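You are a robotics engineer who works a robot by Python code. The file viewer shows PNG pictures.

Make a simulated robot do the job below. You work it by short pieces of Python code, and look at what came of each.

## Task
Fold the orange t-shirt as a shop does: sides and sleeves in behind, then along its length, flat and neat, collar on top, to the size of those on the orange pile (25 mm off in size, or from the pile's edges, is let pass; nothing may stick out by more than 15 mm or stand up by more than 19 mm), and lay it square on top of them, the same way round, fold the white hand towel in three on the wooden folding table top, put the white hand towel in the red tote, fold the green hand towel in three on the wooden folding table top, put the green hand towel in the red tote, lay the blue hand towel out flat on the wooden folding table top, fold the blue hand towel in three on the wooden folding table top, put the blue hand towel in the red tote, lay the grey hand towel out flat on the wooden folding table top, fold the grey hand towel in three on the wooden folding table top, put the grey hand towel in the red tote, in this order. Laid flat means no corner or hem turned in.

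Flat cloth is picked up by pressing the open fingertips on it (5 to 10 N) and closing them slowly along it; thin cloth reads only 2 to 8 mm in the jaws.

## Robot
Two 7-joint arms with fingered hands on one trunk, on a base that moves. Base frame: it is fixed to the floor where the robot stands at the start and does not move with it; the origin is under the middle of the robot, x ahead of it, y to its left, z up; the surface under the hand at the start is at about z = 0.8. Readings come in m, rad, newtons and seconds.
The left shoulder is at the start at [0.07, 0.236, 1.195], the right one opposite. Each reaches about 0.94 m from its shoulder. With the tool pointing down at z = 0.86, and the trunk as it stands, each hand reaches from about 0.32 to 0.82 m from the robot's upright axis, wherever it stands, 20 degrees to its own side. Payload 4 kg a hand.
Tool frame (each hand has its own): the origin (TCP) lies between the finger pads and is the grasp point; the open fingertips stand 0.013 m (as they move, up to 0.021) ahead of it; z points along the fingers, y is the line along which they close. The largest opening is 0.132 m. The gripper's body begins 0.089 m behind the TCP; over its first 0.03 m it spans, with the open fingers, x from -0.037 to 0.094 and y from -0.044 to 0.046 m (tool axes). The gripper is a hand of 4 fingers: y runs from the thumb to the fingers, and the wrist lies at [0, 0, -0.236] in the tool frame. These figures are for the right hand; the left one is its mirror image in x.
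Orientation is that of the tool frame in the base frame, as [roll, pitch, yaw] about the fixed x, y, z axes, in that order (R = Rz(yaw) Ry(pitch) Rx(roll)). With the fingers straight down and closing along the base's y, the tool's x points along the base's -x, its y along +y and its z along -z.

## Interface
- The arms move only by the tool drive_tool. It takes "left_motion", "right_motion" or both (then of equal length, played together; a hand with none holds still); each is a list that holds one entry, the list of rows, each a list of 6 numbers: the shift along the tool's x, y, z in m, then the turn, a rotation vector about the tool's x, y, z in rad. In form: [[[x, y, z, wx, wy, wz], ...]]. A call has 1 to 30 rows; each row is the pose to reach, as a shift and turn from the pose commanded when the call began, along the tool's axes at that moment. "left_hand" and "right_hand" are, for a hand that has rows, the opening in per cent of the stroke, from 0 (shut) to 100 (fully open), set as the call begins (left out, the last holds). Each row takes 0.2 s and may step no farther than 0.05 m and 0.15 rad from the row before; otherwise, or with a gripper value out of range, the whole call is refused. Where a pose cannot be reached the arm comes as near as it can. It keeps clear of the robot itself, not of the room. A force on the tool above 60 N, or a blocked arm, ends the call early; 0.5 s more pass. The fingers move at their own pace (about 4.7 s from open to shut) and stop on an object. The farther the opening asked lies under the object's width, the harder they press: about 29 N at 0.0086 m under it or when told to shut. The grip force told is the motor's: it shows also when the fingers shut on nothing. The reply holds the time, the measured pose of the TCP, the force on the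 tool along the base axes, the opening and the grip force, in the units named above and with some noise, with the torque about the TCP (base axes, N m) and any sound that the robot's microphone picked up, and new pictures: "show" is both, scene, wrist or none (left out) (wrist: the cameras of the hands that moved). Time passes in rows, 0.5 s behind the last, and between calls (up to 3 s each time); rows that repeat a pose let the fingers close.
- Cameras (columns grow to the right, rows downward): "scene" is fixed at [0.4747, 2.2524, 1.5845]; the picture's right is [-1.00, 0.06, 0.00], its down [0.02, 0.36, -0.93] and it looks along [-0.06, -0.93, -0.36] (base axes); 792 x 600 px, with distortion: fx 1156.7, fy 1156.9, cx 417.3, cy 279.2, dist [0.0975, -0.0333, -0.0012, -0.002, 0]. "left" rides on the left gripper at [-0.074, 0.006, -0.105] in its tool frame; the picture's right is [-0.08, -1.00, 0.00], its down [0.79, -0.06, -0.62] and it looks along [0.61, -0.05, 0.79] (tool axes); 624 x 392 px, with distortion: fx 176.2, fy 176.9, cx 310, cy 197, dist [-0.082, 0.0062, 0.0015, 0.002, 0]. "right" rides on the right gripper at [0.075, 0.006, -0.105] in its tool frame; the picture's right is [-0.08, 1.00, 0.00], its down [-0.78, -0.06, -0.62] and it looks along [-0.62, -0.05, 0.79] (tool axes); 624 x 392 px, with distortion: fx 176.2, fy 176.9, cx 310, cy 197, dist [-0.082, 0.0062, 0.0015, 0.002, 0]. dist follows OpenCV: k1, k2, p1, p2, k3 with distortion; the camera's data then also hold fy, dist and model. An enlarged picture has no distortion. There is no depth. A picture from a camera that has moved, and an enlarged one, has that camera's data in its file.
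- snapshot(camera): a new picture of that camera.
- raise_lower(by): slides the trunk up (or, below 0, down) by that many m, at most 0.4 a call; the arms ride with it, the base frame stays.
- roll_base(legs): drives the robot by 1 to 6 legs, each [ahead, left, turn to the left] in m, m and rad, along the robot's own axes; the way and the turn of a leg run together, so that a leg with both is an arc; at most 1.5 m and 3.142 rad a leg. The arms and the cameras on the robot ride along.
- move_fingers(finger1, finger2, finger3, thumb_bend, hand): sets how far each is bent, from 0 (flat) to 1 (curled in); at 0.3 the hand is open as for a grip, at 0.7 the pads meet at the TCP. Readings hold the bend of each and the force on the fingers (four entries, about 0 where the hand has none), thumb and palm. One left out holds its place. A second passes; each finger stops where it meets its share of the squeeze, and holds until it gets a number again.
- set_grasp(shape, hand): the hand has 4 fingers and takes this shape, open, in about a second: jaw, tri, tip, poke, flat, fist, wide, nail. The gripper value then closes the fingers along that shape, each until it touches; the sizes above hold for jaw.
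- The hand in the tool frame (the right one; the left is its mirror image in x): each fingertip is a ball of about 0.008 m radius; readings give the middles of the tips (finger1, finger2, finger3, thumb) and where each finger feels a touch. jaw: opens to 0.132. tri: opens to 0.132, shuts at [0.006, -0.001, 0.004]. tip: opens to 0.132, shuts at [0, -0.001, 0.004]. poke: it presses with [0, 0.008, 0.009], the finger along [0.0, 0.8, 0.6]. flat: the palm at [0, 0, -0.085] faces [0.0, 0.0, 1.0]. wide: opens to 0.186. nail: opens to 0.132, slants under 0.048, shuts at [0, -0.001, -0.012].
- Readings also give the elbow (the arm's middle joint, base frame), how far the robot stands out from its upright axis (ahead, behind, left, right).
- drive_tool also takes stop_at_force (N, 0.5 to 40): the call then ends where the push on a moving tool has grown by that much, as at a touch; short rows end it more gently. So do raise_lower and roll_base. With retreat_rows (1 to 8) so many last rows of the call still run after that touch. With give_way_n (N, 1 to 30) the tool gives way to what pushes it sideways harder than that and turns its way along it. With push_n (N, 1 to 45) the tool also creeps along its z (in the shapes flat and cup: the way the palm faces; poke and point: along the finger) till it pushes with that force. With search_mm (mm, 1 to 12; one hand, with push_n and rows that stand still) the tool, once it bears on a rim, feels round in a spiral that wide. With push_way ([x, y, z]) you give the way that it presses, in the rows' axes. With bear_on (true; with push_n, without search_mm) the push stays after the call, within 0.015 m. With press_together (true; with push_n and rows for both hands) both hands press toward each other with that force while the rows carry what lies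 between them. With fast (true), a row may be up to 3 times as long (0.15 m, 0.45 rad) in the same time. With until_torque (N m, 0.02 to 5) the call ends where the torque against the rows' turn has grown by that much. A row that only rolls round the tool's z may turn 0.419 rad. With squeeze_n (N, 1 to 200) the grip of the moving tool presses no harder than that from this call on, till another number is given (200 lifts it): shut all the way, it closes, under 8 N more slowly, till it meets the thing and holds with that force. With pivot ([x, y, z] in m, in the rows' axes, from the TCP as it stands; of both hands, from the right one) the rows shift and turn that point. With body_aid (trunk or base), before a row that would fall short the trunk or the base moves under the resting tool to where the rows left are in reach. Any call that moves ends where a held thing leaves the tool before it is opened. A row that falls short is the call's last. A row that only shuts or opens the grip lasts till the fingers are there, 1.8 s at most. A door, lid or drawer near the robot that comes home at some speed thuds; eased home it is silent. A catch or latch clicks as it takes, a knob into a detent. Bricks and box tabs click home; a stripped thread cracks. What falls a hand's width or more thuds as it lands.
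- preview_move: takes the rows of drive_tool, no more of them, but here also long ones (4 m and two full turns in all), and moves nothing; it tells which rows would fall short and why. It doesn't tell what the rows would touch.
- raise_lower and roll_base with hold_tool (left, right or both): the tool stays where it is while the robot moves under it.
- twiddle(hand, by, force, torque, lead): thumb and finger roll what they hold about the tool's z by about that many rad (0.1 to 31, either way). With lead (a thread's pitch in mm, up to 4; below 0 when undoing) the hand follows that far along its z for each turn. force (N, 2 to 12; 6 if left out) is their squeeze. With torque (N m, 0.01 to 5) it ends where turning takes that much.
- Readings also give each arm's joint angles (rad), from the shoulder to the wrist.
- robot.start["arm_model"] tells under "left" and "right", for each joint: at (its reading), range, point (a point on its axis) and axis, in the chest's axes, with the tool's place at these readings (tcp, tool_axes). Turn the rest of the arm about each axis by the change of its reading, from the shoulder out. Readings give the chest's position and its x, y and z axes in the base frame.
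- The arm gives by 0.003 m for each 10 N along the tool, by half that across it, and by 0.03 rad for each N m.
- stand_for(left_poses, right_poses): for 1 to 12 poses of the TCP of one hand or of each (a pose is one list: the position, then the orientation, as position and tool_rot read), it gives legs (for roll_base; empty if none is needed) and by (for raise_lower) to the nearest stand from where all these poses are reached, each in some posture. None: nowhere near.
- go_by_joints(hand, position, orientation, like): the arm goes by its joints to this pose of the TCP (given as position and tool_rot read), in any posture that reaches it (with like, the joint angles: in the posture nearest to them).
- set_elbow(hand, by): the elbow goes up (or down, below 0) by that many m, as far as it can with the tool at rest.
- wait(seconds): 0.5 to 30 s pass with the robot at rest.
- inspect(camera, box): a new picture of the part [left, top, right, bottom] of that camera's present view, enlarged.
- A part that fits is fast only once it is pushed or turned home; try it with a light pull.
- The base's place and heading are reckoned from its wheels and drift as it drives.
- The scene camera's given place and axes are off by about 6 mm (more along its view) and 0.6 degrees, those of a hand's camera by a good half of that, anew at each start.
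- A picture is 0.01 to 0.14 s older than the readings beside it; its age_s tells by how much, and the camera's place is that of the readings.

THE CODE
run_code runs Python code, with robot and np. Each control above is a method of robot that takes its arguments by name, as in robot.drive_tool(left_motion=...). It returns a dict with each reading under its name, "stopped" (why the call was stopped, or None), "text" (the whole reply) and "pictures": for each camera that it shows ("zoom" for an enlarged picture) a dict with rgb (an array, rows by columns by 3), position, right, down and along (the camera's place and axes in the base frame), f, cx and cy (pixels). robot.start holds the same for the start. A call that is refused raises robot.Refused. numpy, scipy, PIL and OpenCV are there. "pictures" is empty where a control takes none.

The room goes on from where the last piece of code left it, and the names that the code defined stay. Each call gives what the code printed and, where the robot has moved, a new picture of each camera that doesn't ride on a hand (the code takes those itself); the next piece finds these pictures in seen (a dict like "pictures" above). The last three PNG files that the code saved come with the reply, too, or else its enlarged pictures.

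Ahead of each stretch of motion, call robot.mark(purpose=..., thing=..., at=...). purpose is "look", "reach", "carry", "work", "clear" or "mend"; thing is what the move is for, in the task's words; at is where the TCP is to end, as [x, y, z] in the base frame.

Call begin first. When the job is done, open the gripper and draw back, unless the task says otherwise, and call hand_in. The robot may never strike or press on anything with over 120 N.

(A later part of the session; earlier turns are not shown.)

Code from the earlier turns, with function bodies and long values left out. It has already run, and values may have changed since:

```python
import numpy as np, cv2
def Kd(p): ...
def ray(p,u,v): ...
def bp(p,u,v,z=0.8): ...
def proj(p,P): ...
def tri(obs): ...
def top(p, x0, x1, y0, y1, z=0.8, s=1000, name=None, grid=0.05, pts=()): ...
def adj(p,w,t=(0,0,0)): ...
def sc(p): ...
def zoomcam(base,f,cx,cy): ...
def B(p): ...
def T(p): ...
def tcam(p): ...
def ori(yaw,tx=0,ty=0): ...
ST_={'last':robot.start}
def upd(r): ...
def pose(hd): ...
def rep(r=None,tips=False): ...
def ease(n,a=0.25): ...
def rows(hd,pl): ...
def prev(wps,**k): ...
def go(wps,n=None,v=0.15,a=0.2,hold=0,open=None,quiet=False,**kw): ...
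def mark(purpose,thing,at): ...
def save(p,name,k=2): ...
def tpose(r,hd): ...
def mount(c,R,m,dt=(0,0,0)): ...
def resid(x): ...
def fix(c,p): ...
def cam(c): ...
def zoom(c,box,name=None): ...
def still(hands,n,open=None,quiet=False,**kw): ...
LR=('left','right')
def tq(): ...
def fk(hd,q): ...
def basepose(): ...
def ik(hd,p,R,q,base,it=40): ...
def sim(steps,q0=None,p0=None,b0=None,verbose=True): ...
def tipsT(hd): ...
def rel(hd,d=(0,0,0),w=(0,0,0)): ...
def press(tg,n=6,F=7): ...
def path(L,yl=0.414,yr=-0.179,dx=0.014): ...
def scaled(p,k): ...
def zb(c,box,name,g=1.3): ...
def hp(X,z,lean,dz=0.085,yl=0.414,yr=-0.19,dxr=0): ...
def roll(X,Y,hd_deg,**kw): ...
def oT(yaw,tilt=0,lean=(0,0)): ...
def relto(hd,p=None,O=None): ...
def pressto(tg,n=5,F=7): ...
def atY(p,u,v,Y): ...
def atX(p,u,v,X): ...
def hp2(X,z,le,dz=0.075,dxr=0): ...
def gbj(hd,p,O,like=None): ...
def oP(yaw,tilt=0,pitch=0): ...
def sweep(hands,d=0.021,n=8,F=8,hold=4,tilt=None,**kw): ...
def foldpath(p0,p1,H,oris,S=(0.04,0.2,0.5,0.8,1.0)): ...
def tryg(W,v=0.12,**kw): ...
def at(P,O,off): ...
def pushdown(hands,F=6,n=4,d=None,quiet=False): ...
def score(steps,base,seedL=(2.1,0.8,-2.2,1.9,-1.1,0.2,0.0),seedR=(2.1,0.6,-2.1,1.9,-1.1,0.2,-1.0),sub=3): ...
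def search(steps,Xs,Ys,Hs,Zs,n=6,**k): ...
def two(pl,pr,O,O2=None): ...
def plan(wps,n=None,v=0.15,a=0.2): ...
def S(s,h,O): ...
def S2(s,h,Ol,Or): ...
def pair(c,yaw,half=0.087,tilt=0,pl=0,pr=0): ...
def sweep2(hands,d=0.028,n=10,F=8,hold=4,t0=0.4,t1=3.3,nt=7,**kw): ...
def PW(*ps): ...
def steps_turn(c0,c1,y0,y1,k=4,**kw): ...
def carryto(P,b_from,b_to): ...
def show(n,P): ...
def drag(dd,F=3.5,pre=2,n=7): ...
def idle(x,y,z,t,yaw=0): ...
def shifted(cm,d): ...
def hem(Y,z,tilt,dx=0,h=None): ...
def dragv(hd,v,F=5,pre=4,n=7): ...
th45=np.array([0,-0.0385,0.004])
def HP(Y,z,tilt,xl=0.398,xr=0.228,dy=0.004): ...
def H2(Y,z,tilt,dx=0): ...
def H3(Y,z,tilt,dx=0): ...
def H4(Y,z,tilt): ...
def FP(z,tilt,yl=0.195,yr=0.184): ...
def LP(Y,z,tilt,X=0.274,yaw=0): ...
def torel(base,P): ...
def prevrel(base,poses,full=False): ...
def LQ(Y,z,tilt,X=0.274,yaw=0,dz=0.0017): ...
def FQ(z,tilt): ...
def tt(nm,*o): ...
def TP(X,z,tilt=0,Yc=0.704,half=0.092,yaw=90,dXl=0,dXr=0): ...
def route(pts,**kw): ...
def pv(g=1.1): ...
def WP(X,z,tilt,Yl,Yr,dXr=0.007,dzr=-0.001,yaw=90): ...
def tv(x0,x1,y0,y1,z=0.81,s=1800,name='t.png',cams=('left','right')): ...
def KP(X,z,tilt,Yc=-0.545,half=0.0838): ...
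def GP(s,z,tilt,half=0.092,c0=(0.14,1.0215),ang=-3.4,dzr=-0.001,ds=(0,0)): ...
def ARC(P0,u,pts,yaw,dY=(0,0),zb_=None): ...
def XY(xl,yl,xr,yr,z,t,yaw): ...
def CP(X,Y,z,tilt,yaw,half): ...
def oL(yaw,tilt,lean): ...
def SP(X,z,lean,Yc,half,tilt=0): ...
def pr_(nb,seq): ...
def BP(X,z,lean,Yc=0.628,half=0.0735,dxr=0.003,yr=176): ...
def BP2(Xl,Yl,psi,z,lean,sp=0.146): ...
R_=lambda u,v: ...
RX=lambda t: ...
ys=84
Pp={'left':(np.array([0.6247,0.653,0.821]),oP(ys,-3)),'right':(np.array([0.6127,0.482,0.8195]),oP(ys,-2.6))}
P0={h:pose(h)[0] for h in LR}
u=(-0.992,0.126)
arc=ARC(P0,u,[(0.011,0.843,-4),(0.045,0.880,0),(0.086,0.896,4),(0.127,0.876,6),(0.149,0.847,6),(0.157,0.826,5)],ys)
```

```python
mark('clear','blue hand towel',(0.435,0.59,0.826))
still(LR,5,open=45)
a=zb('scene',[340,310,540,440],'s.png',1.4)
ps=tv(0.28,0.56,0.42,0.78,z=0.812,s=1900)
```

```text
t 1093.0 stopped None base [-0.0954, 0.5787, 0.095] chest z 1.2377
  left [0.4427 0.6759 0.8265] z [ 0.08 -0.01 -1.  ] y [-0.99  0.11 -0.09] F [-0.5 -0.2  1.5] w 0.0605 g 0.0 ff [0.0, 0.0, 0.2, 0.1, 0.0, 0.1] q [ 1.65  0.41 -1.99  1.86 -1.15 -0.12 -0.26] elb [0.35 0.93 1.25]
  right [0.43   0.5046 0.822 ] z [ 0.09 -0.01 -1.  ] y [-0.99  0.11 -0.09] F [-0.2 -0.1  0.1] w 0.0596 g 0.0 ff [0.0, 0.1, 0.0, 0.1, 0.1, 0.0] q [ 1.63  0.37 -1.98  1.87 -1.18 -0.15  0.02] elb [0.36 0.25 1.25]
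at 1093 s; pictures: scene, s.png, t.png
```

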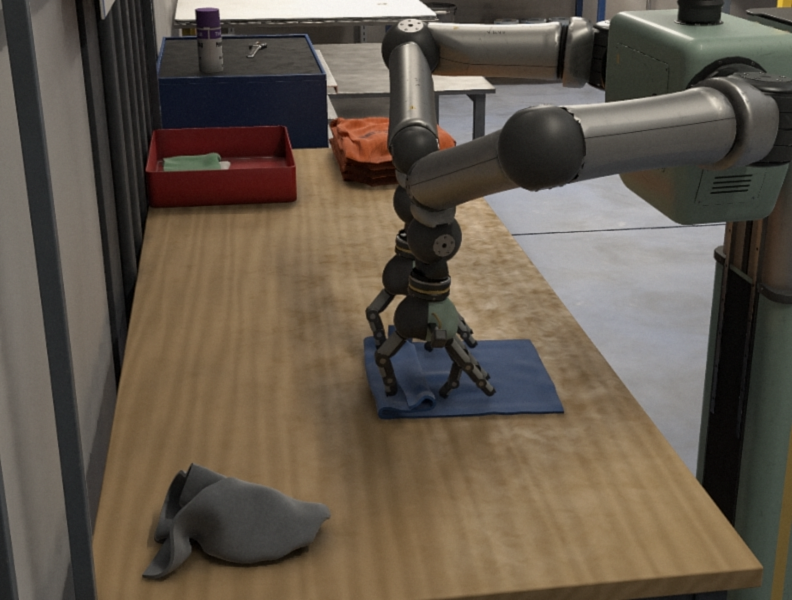

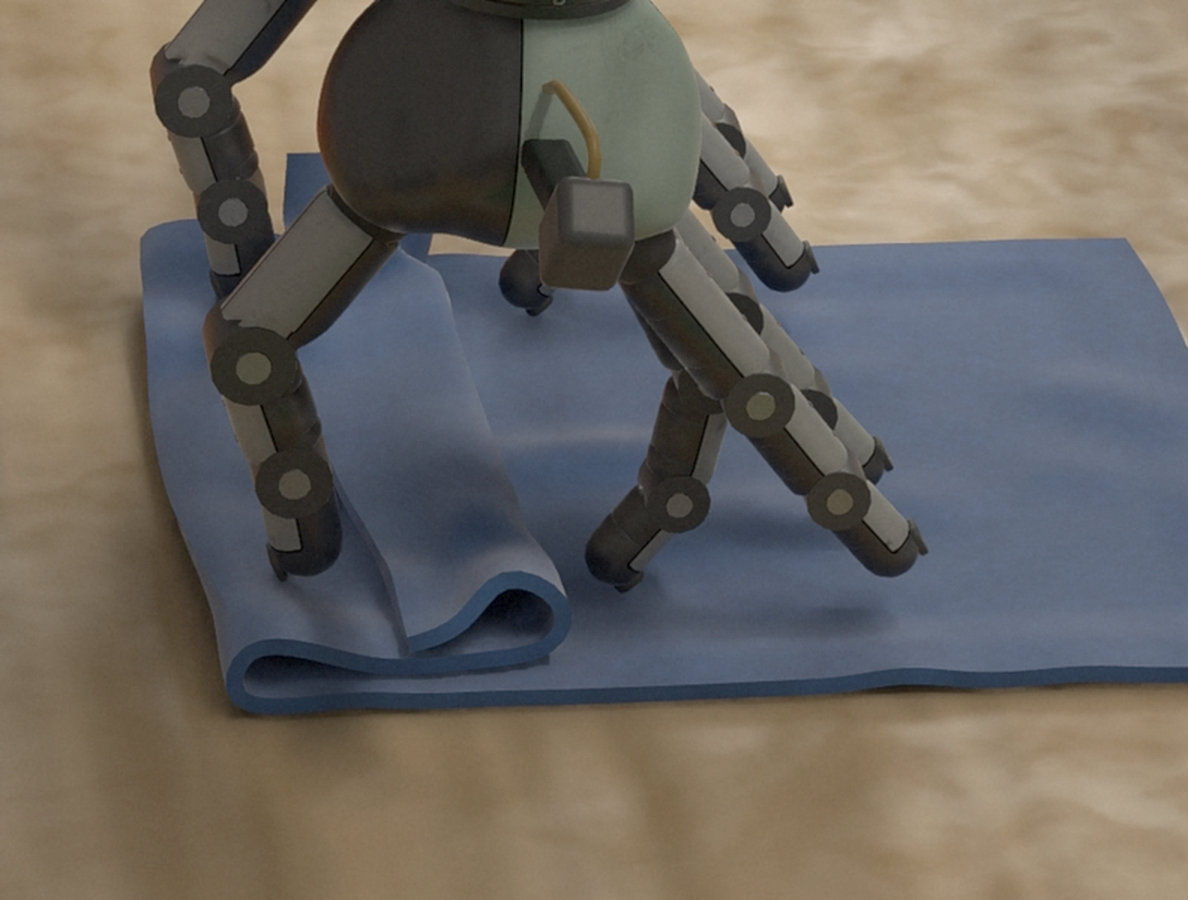

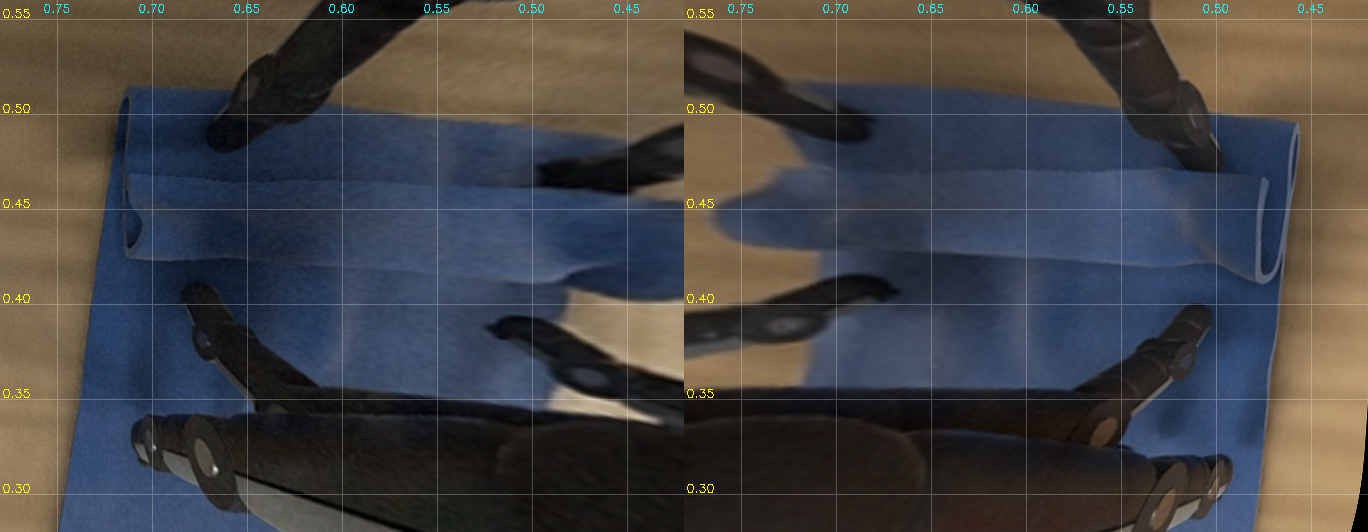

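```python
print(tipsT('left').round(4),tipsT('right').round(4))
def TQ(s,z,t,x0=(0.482,0.4715),y0=(0.672,0.500)):
    return {h:at((x0[i]+u[0]*s,y0[i]+u[1]*s,z-0.0015*i),oP(ys,t),th45) for i,h in enumerate(LR)}
mark('work','blue hand towel',(0.35,0.60,0.833))
tryg(PW(TQ(0,0.8225,-8),TQ(0.02,0.8215,-14),TQ(0.06,0.8215,-14),TQ(0.10,0.8225,-14)),v=0.07,a=0.35)
a=zb('scene',[340,310,540,440],'s.png',1.4)
ps=tv(0.20,0.56,0.42,0.80,z=0.812,s=1800)
```

```text
[[0.3441 0.7097 0.8283]
 [0.4062 0.6797 0.8188]
 [0.3395 0.6643 0.8294]
 [0.4831 0.6711 0.8271]] [[0.3245 0.4935 0.8247]
 [0.3925 0.508  0.8132]
 [0.3299 0.5381 0.8261]
 [0.4695 0.5002 0.8218]]
t 1097.0 stopped None base [-0.0954, 0.5787, 0.095] chest z 1.2366
  left [0.3461 0.6885 0.834 ] z [-0.24  0.03 -0.97] y [-0.97  0.1   0.24] F [-0.8 -0.3  1.7] w 0.0596 g 0.0 ff [0.1, 0.0, 0.1, 0.0, 0.0, 0.1] q [ 1.66  0.41 -2.    1.92 -1.22  0.18 -0.19] elb [0.36 0.93 1.25]
  right [0.3363 0.5169 0.8348] z [-0.24  0.03 -0.97] y [-0.96  0.1   0.25] F [-0.3  0.9  0.5] w 0.0596 g 0.1 ff [0.0, 0.0, 0.1, 0.0, 0.1, 0.0] q [ 1.64  0.38 -1.97  1.93 -1.18  0.18  0.07] elb [0.36 0.25 1.25]
at 1097 s; pictures: scene, s.png, t.png
```

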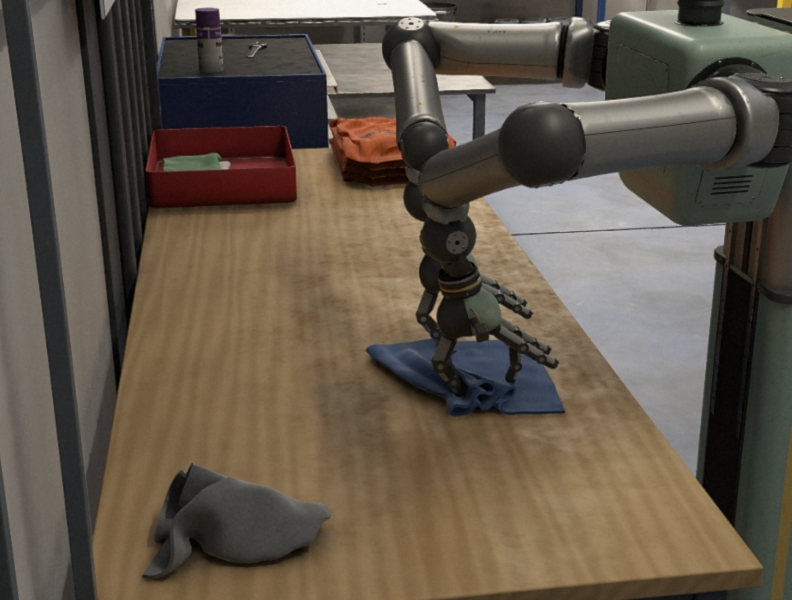

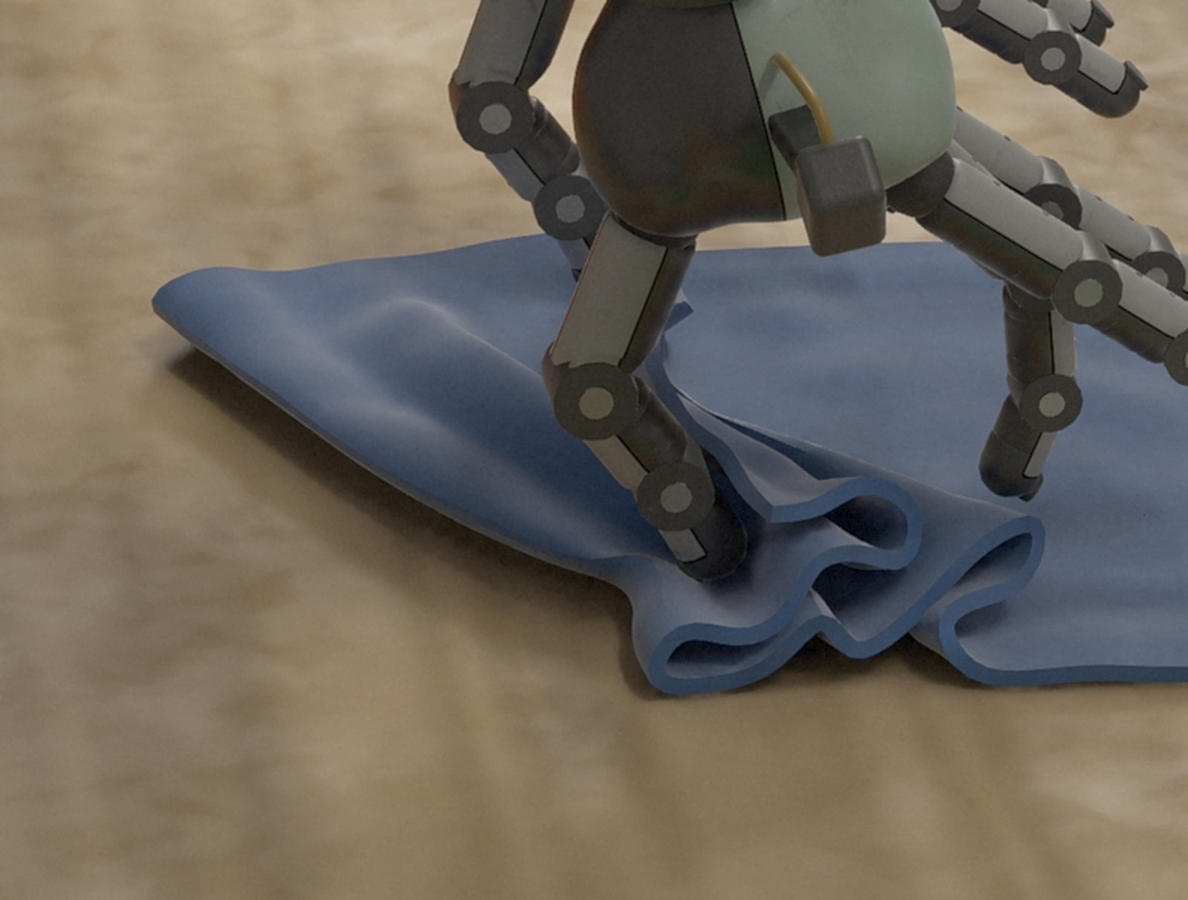

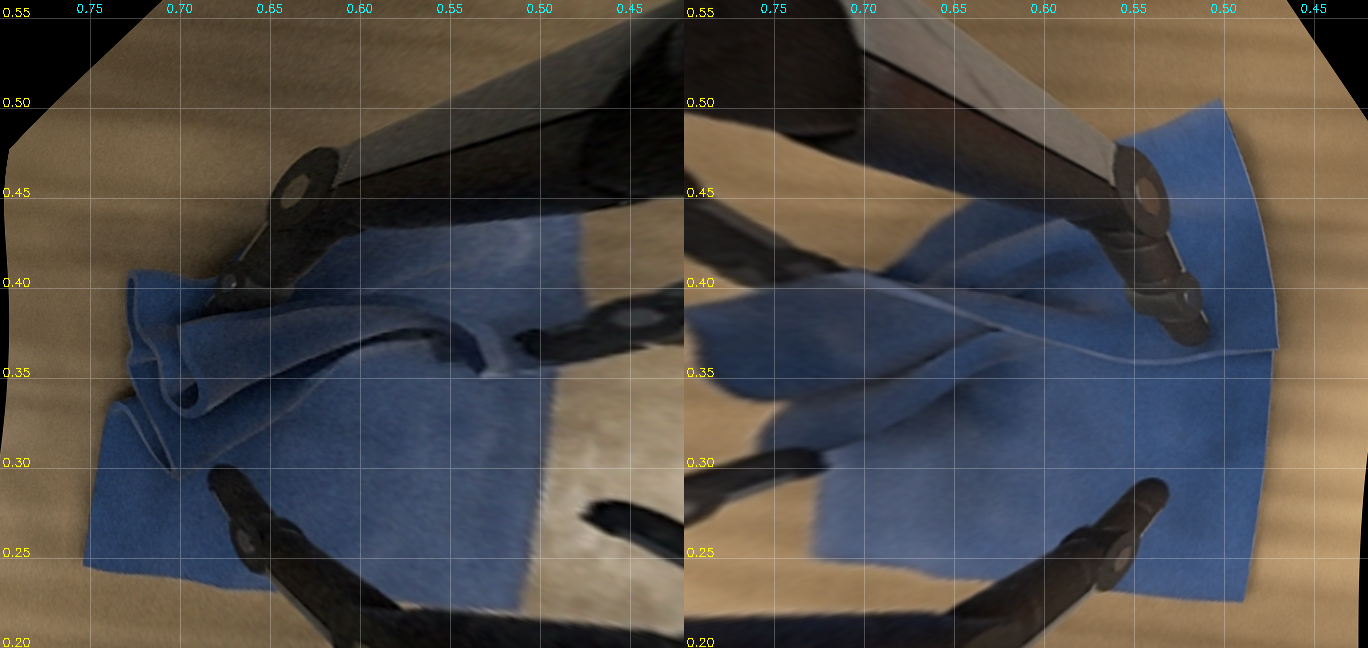

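```python
mark('mend','blue hand towel',(0.445,0.676,0.828))
print(tipsT('left').round(4))
drag({'left':(-u[0]*0.097,-u[1]*0.097,0)},F=4.5,pre=3,n=11)
print(tipsT('left').round(4))
a=zb('scene',[340,310,540,440],'s.png',1.4)
ps=tv(0.20,0.56,0.42,0.80,z=0.812,s=1800)
```

```text
[[0.2533 0.721  0.8686]
 [0.309  0.6922 0.8386]
 [0.2492 0.6755 0.8692]
 [0.3821 0.6844 0.8217]]
t 1100.5 stopped None base [-0.0954, 0.5787, 0.095] chest z 1.2366
  left [0.4398 0.676  0.828 ] z [-0.23  0.03 -0.97] y [-0.97  0.1   0.24] F [-4.3  0.3 12. ] w 0.0596 g 0.1 ff [0.0, 0.1, 0.0, 0.0, 0.0, 0.0] q [ 1.66  0.28 -2.03  1.53 -1.24  0.31 -0.44] elb [0.37 0.89 1.25]
  right [0.336  0.5166 0.8347] z [-0.24  0.03 -0.97] y [-0.96  0.1   0.25] F [-0.3  0.7  0.5] w 0.0596 g 0.1 ff [0.1, 0.1, 0.0, 0.0, 0.0, 0.0] q [ 1.64  0.38 -1.97  1.93 -1.18  0.18  0.06] elb [0.36 0.25 1.25]
[[0.3468 0.7084 0.8622]
 [0.4028 0.6796 0.8324]
 [0.3428 0.6629 0.8627]
 [0.4755 0.6722 0.8161]]
at 1100 s; pictures: scene, s.png, t.png
```

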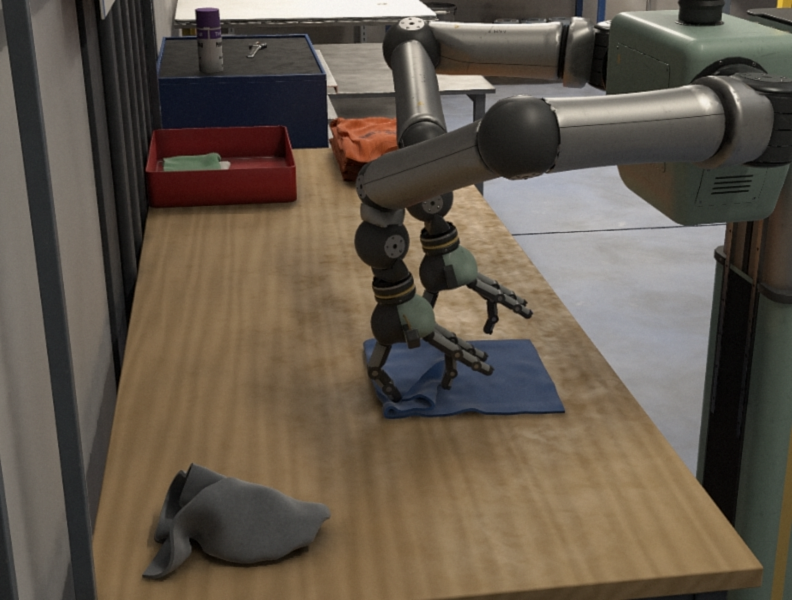

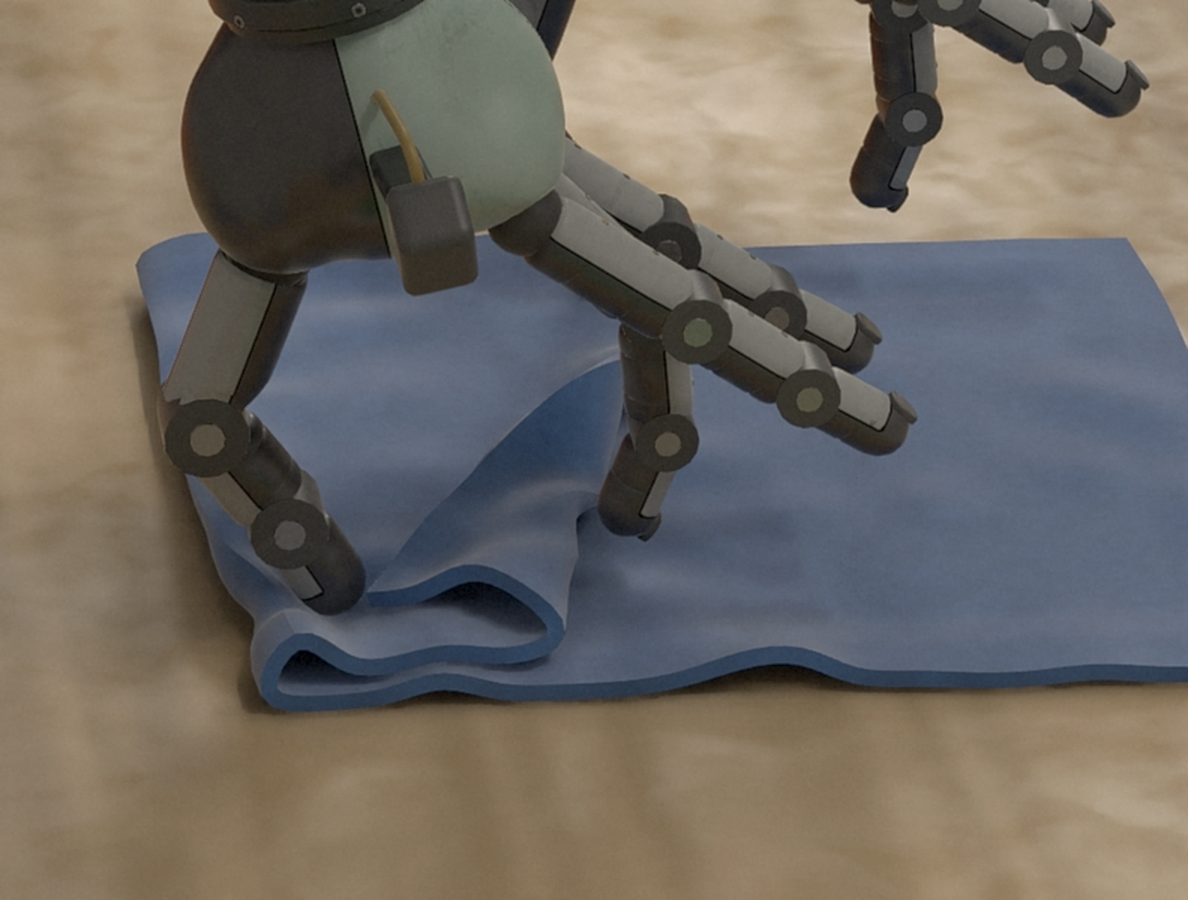

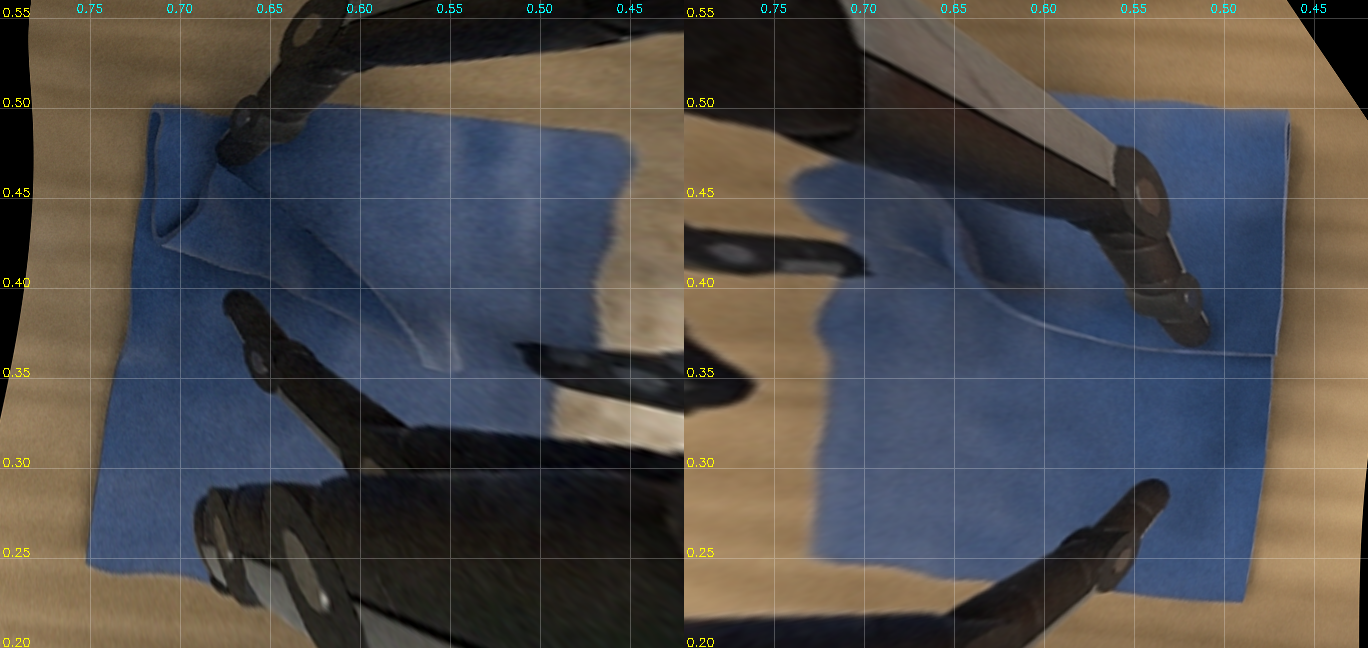

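```python
drag({'left':(0.012,-0.0015,0)},F=4.5,pre=0,n=2)
def TL(x,y,z,t,yaw=ys): return at((x,y,z),oP(yaw,t),th45)
t0_=tipsT('left')[3]
tryg({'left':[TL(t0_[0],t0_[1],0.836,-16),TL(0.475,0.645,0.838,-19),TL(0.455,0.628,0.8275,-20)]},v=0.08,a=0.3,quiet=True)
a=zb('scene',[340,310,540,440],'s.png',1.4)
ps=tv(0.30,0.56,0.48,0.78,z=0.82,s=2200)
print(tipsT('left').round(4))
```

```text
t 1101.2 stopped None base [-0.0954, 0.5787, 0.095] chest z 1.2365
  left [0.4519 0.6743 0.8296] z [-0.24  0.03 -0.97] y [-0.97  0.1   0.24] F [-3.9  0.3 10.3] w 0.0636 g 0.1 ff [0.0, 0.0, 0.1, 0.1, 0.0, 0.0] q [ 1.66  0.26 -2.04  1.47 -1.24  0.34 -0.47] elb [0.37 0.88 1.25]
  right [0.3362 0.5166 0.8347] z [-0.24  0.03 -0.97] y [-0.96  0.1   0.25] F [-0.2  0.8  0.4] w 0.0596 g 0.0 ff [0.1, 0.0, 0.0, 0.0, 0.0, 0.0] q [ 1.64  0.38 -1.97  1.93 -1.18  0.18  0.06] elb [0.36 0.25 1.25]
[[0.3328 0.6645 0.8853]
 [0.3849 0.6357 0.8493]
 [0.3285 0.619  0.8859]
 [0.4575 0.628  0.824 ]]
at 1103 s; pictures: scene, s.png, t.png
```

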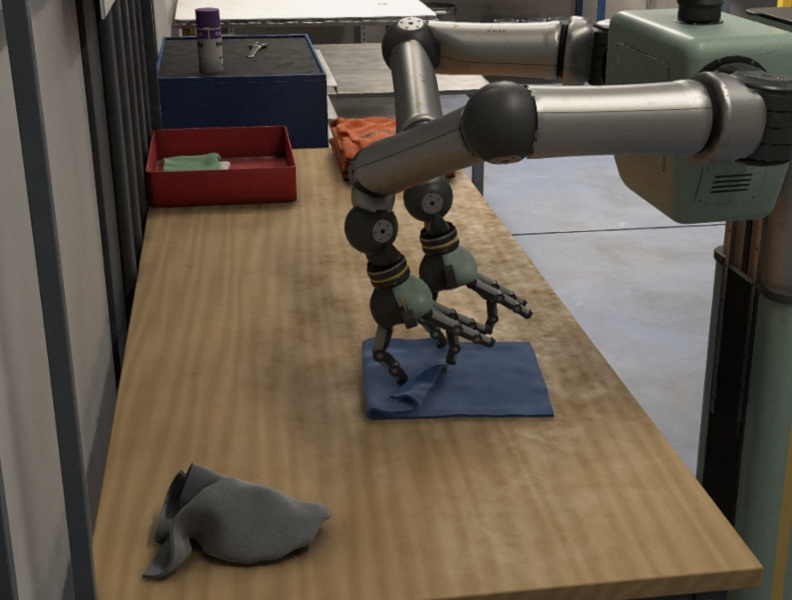

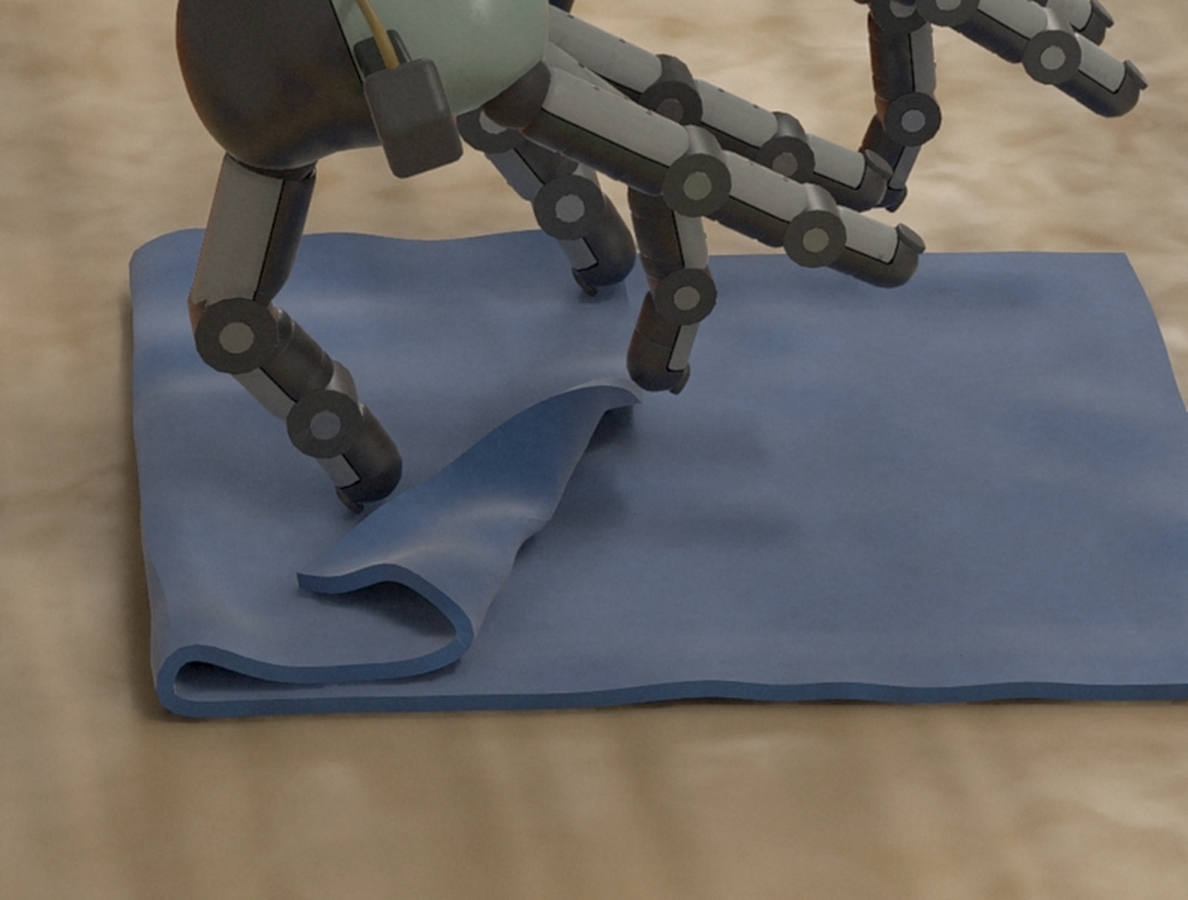

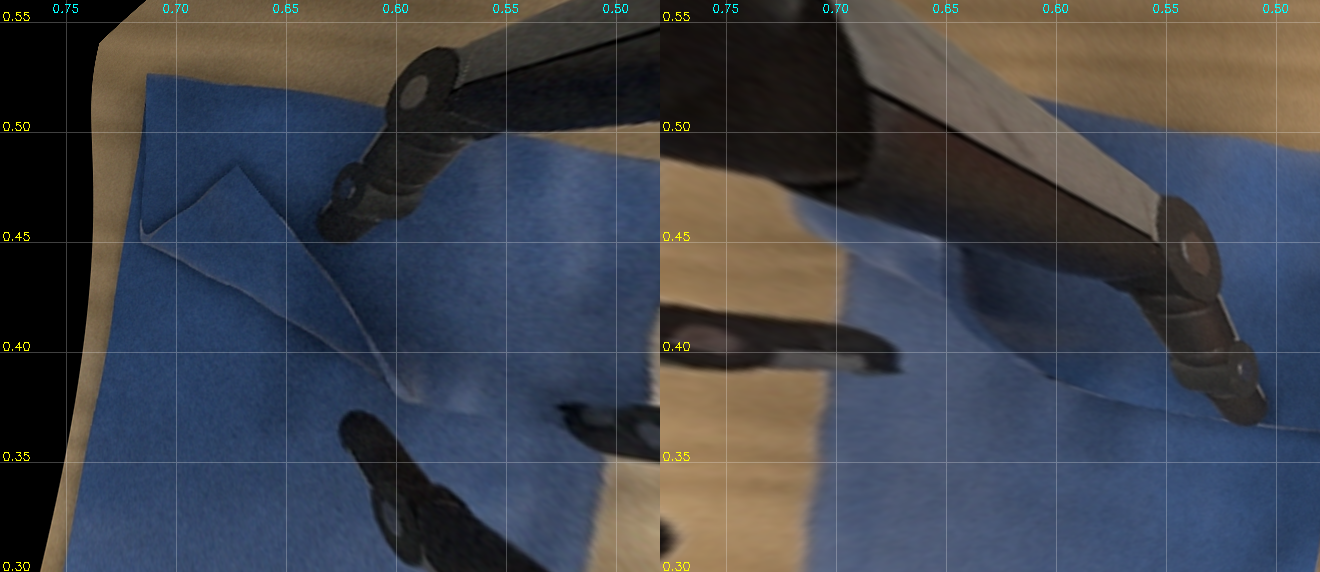

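```python
thL=np.array(ST_['last']['left_fingertips'][3]);print(thL)
def TL(x,y,z,t,yaw=ys): return at((x,y,z),oP(yaw,t),thL)
tryg({'left':[TL(0.447,0.634,0.8275,-20),TL(0.427,0.652,0.8275,-20),TL(0.405,0.675,0.8275,-19),TL(0.39,0.695,0.828,-18)]},v=0.06,a=0.3)
a=zb('scene',[340,310,540,440],'s.png',1.4)
ps=tv(0.20,0.56,0.42,0.80,z=0.812,s=1800)
```

```text
[ 0.     -0.0401  0.0033]
t 1105.8 stopped None base [-0.0954, 0.5787, 0.095] chest z 1.2388
  left [0.3527 0.6992 0.8443] z [-0.31  0.03 -0.95] y [-0.94  0.09  0.32] F [-0.8 -0.   1.5] w 0.0609 g 0.1 ff [0.0, 0.1, 0.0, 0.1, 0.0, 0.0] q [ 1.68  0.41 -2.02  1.85 -1.24  0.3  -0.27] elb [0.35 0.93 1.26]
  right [0.3365 0.5168 0.8346] z [-0.24  0.03 -0.97] y [-0.96  0.1   0.25] F [-0.3  1.  -0.1] w 0.0596 g 0.1 ff [0.0, 0.0, 0.1, 0.0, 0.0, 0.0] q [ 1.64  0.38 -1.97  1.93 -1.18  0.17  0.06] elb [0.36 0.25 1.25]
at 1106 s; pictures: scene, s.png, t.png
```

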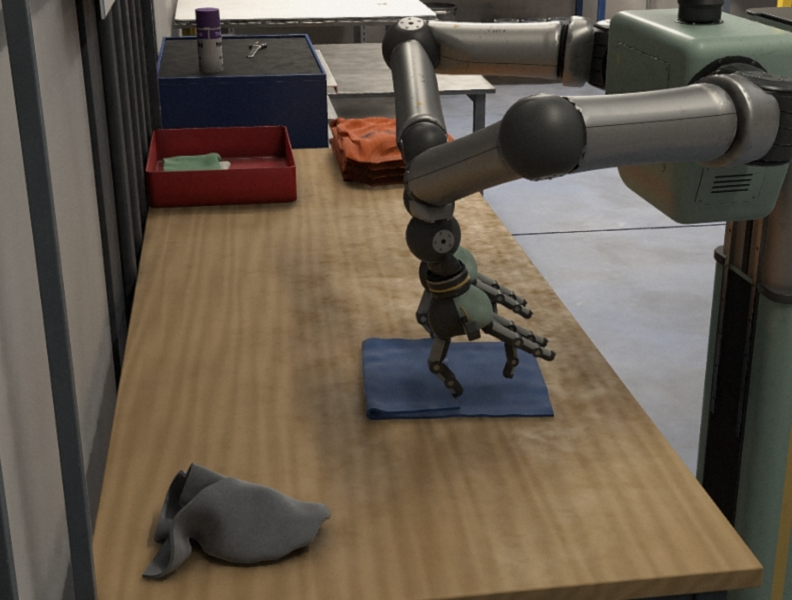

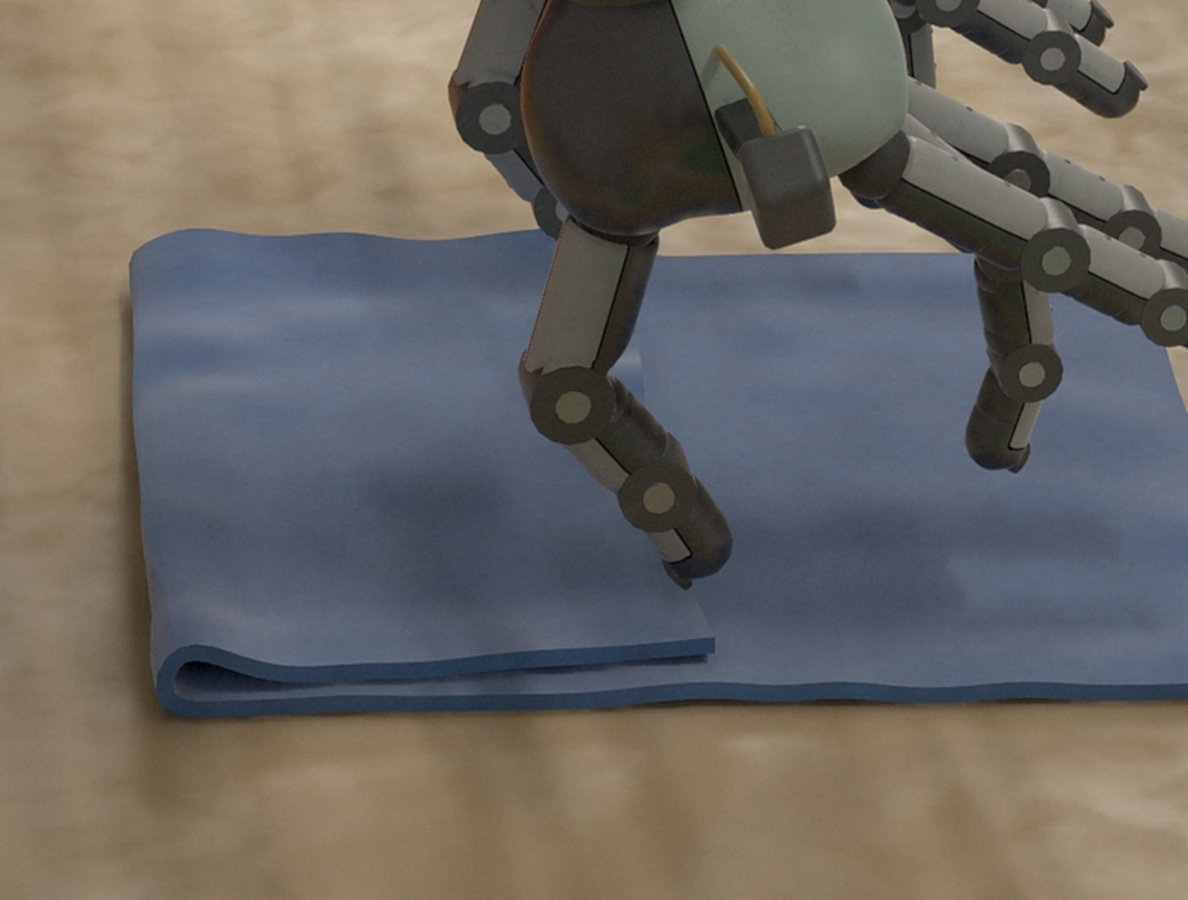

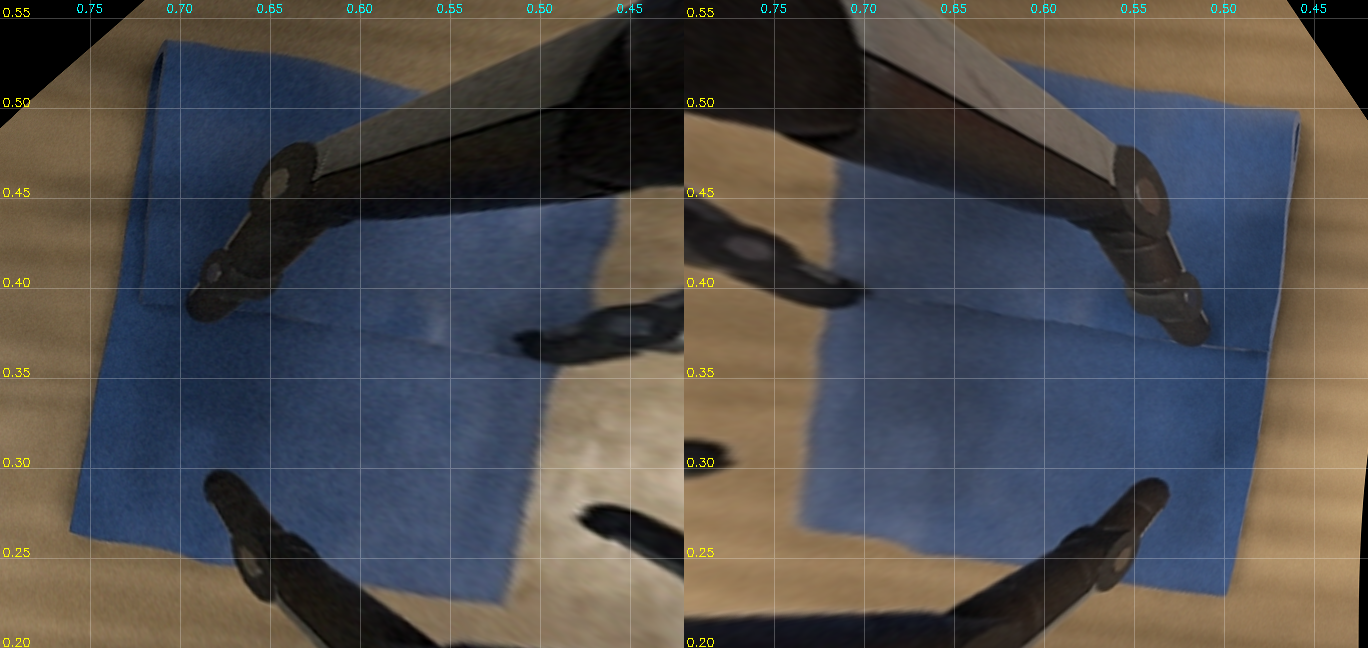

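```python
ys=81.5
mark('reach','blue hand towel',(0.266,0.627,0.82))
W={'left':[(np.array([0.325,0.705,0.862]),oP(83,-10)),(np.array([0.278,0.717,0.858]),oP(ys,2))],
   'right':[(np.array([0.31,0.522,0.858]),oP(83,-8)),(np.array([0.2535,0.5365,0.856]),oP(ys,1.2))]}
tryg(W,v=0.11,a=0.3,open=40)
ps=tv(0.19,0.56,0.42,0.80,z=0.807,s=1800)
```

```text
t 1107.7 stopped None base [-0.0954, 0.5787, 0.095] chest z 1.2367
  left [0.2779 0.7166 0.858 ] z [ 0.03 -0.   -1.  ] y [-0.99  0.15 -0.03] F [-0.2 -0.3  1.4] w 0.053 g 0.0 ff [0.0, 0.1, 0.0, 0.0, 0.0, 0.0] q [ 1.74  0.52 -2.04  2.44 -1.21 -0.22  0.12] elb [0.34 0.97 1.28]
  right [0.2536 0.5367 0.8567] z [ 0.02 -0.   -1.  ] y [-0.99  0.15 -0.02] F [0.  0.5 0.2] w 0.053 g 0.1 ff [0.0, 0.0, 0.0, 0.1, 0.0, 0.0] q [ 1.73  0.2  -1.98  2.35 -1.2  -0.17  0.67] elb [0.37 0.31 1.28]
at 1108 s; pictures: scene, t.png
```

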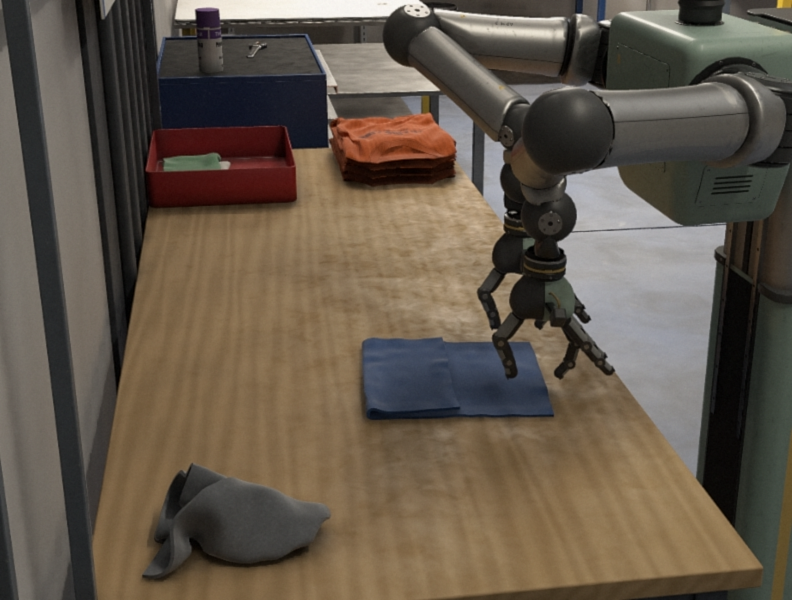

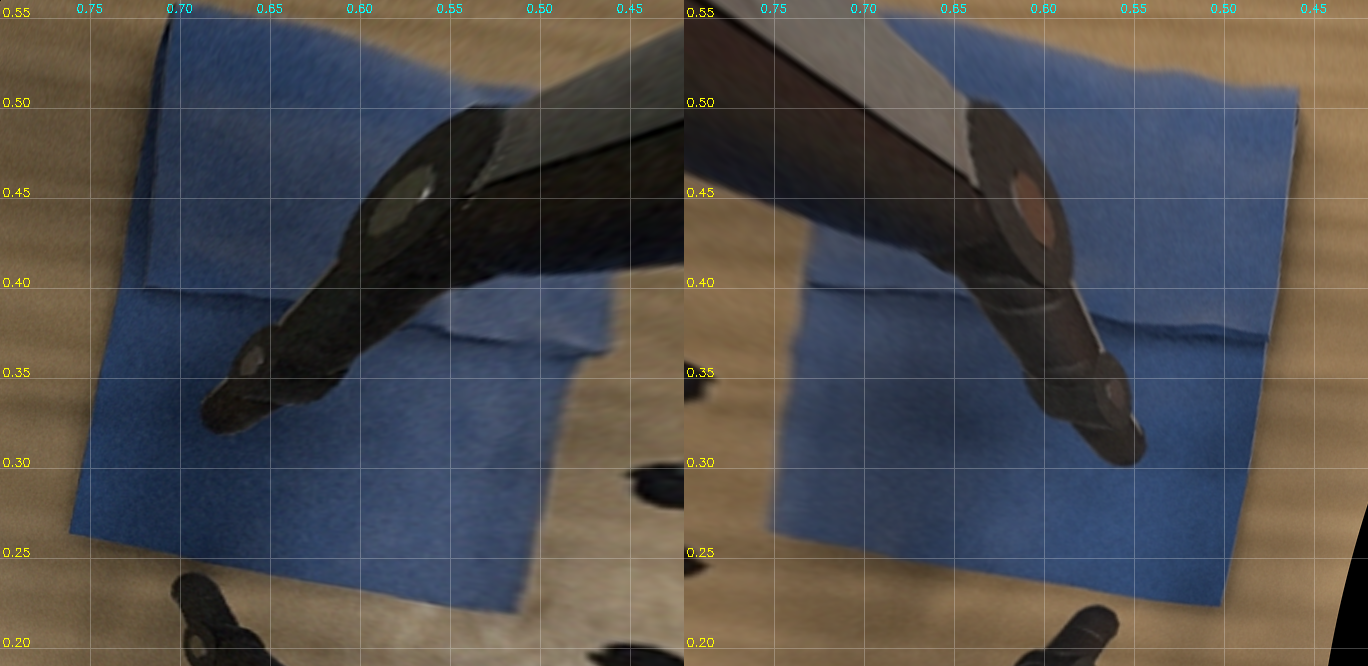

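```python
ys=81
Pp={'left':(np.array([0.2763,0.717,0.821]),oP(ys,2.0)),'right':(np.array([0.2493,0.541,0.8195]),oP(ys,1.2))}
tryg(PW(Pp),v=0.08,quiet=True)
mark('work','blue hand towel',(0.29,0.625,0.817))
pressto({h:(None,Pp[h][1]) for h in LR},5,7)
print(tipsT('left').round(4),tipsT('right').round(4))
l,r=pv(1.4)
```

```text
t 1110.4 stopped None base [-0.0954, 0.5787, 0.095] chest z 1.237
  left [0.2761 0.7177 0.8166] z [ 0.04 -0.01 -1.  ] y [-0.99  0.16 -0.04] F [-0.7  0.9  7. ] w 0.0537 g 0.1 ff [0.0, 4.7, 0.0, 0.0, 0.1, 0.0] q [ 1.64  0.51 -2.09  2.37 -1.17 -0.34  0.04] elb [0.34 0.97 1.24]
  right [0.2491 0.5407 0.8131] z [ 0.03 -0.   -1.  ] y [-0.99  0.16 -0.03] F [-0.1 -0.1  8.9] w 0.053 g 0.0 ff [0.0, 3.2, 0.0, 0.0, 0.1, 0.1] q [ 1.62  0.16 -2.05  2.28 -1.18 -0.29  0.64] elb [0.37 0.32 1.24]
   left tool torque [-0.03 -0.09 -0.01] tool F [-0.7  0.6 -7. ]
   right tool torque [0.18 0.08 0.04] tool F [ 0.1 -0.2 -8.9]
[[0.1794 0.7564 0.8224]
 [0.2422 0.7233 0.8102]
 [0.1727 0.7114 0.8231]
 [0.3117 0.7118 0.8154]] [[0.1429 0.5338 0.8234]
 [0.2157 0.5462 0.807 ]
 [0.1511 0.5788 0.8232]
 [0.2844 0.535  0.8111]]
at 1110 s; pictures: scene, lr.png
```

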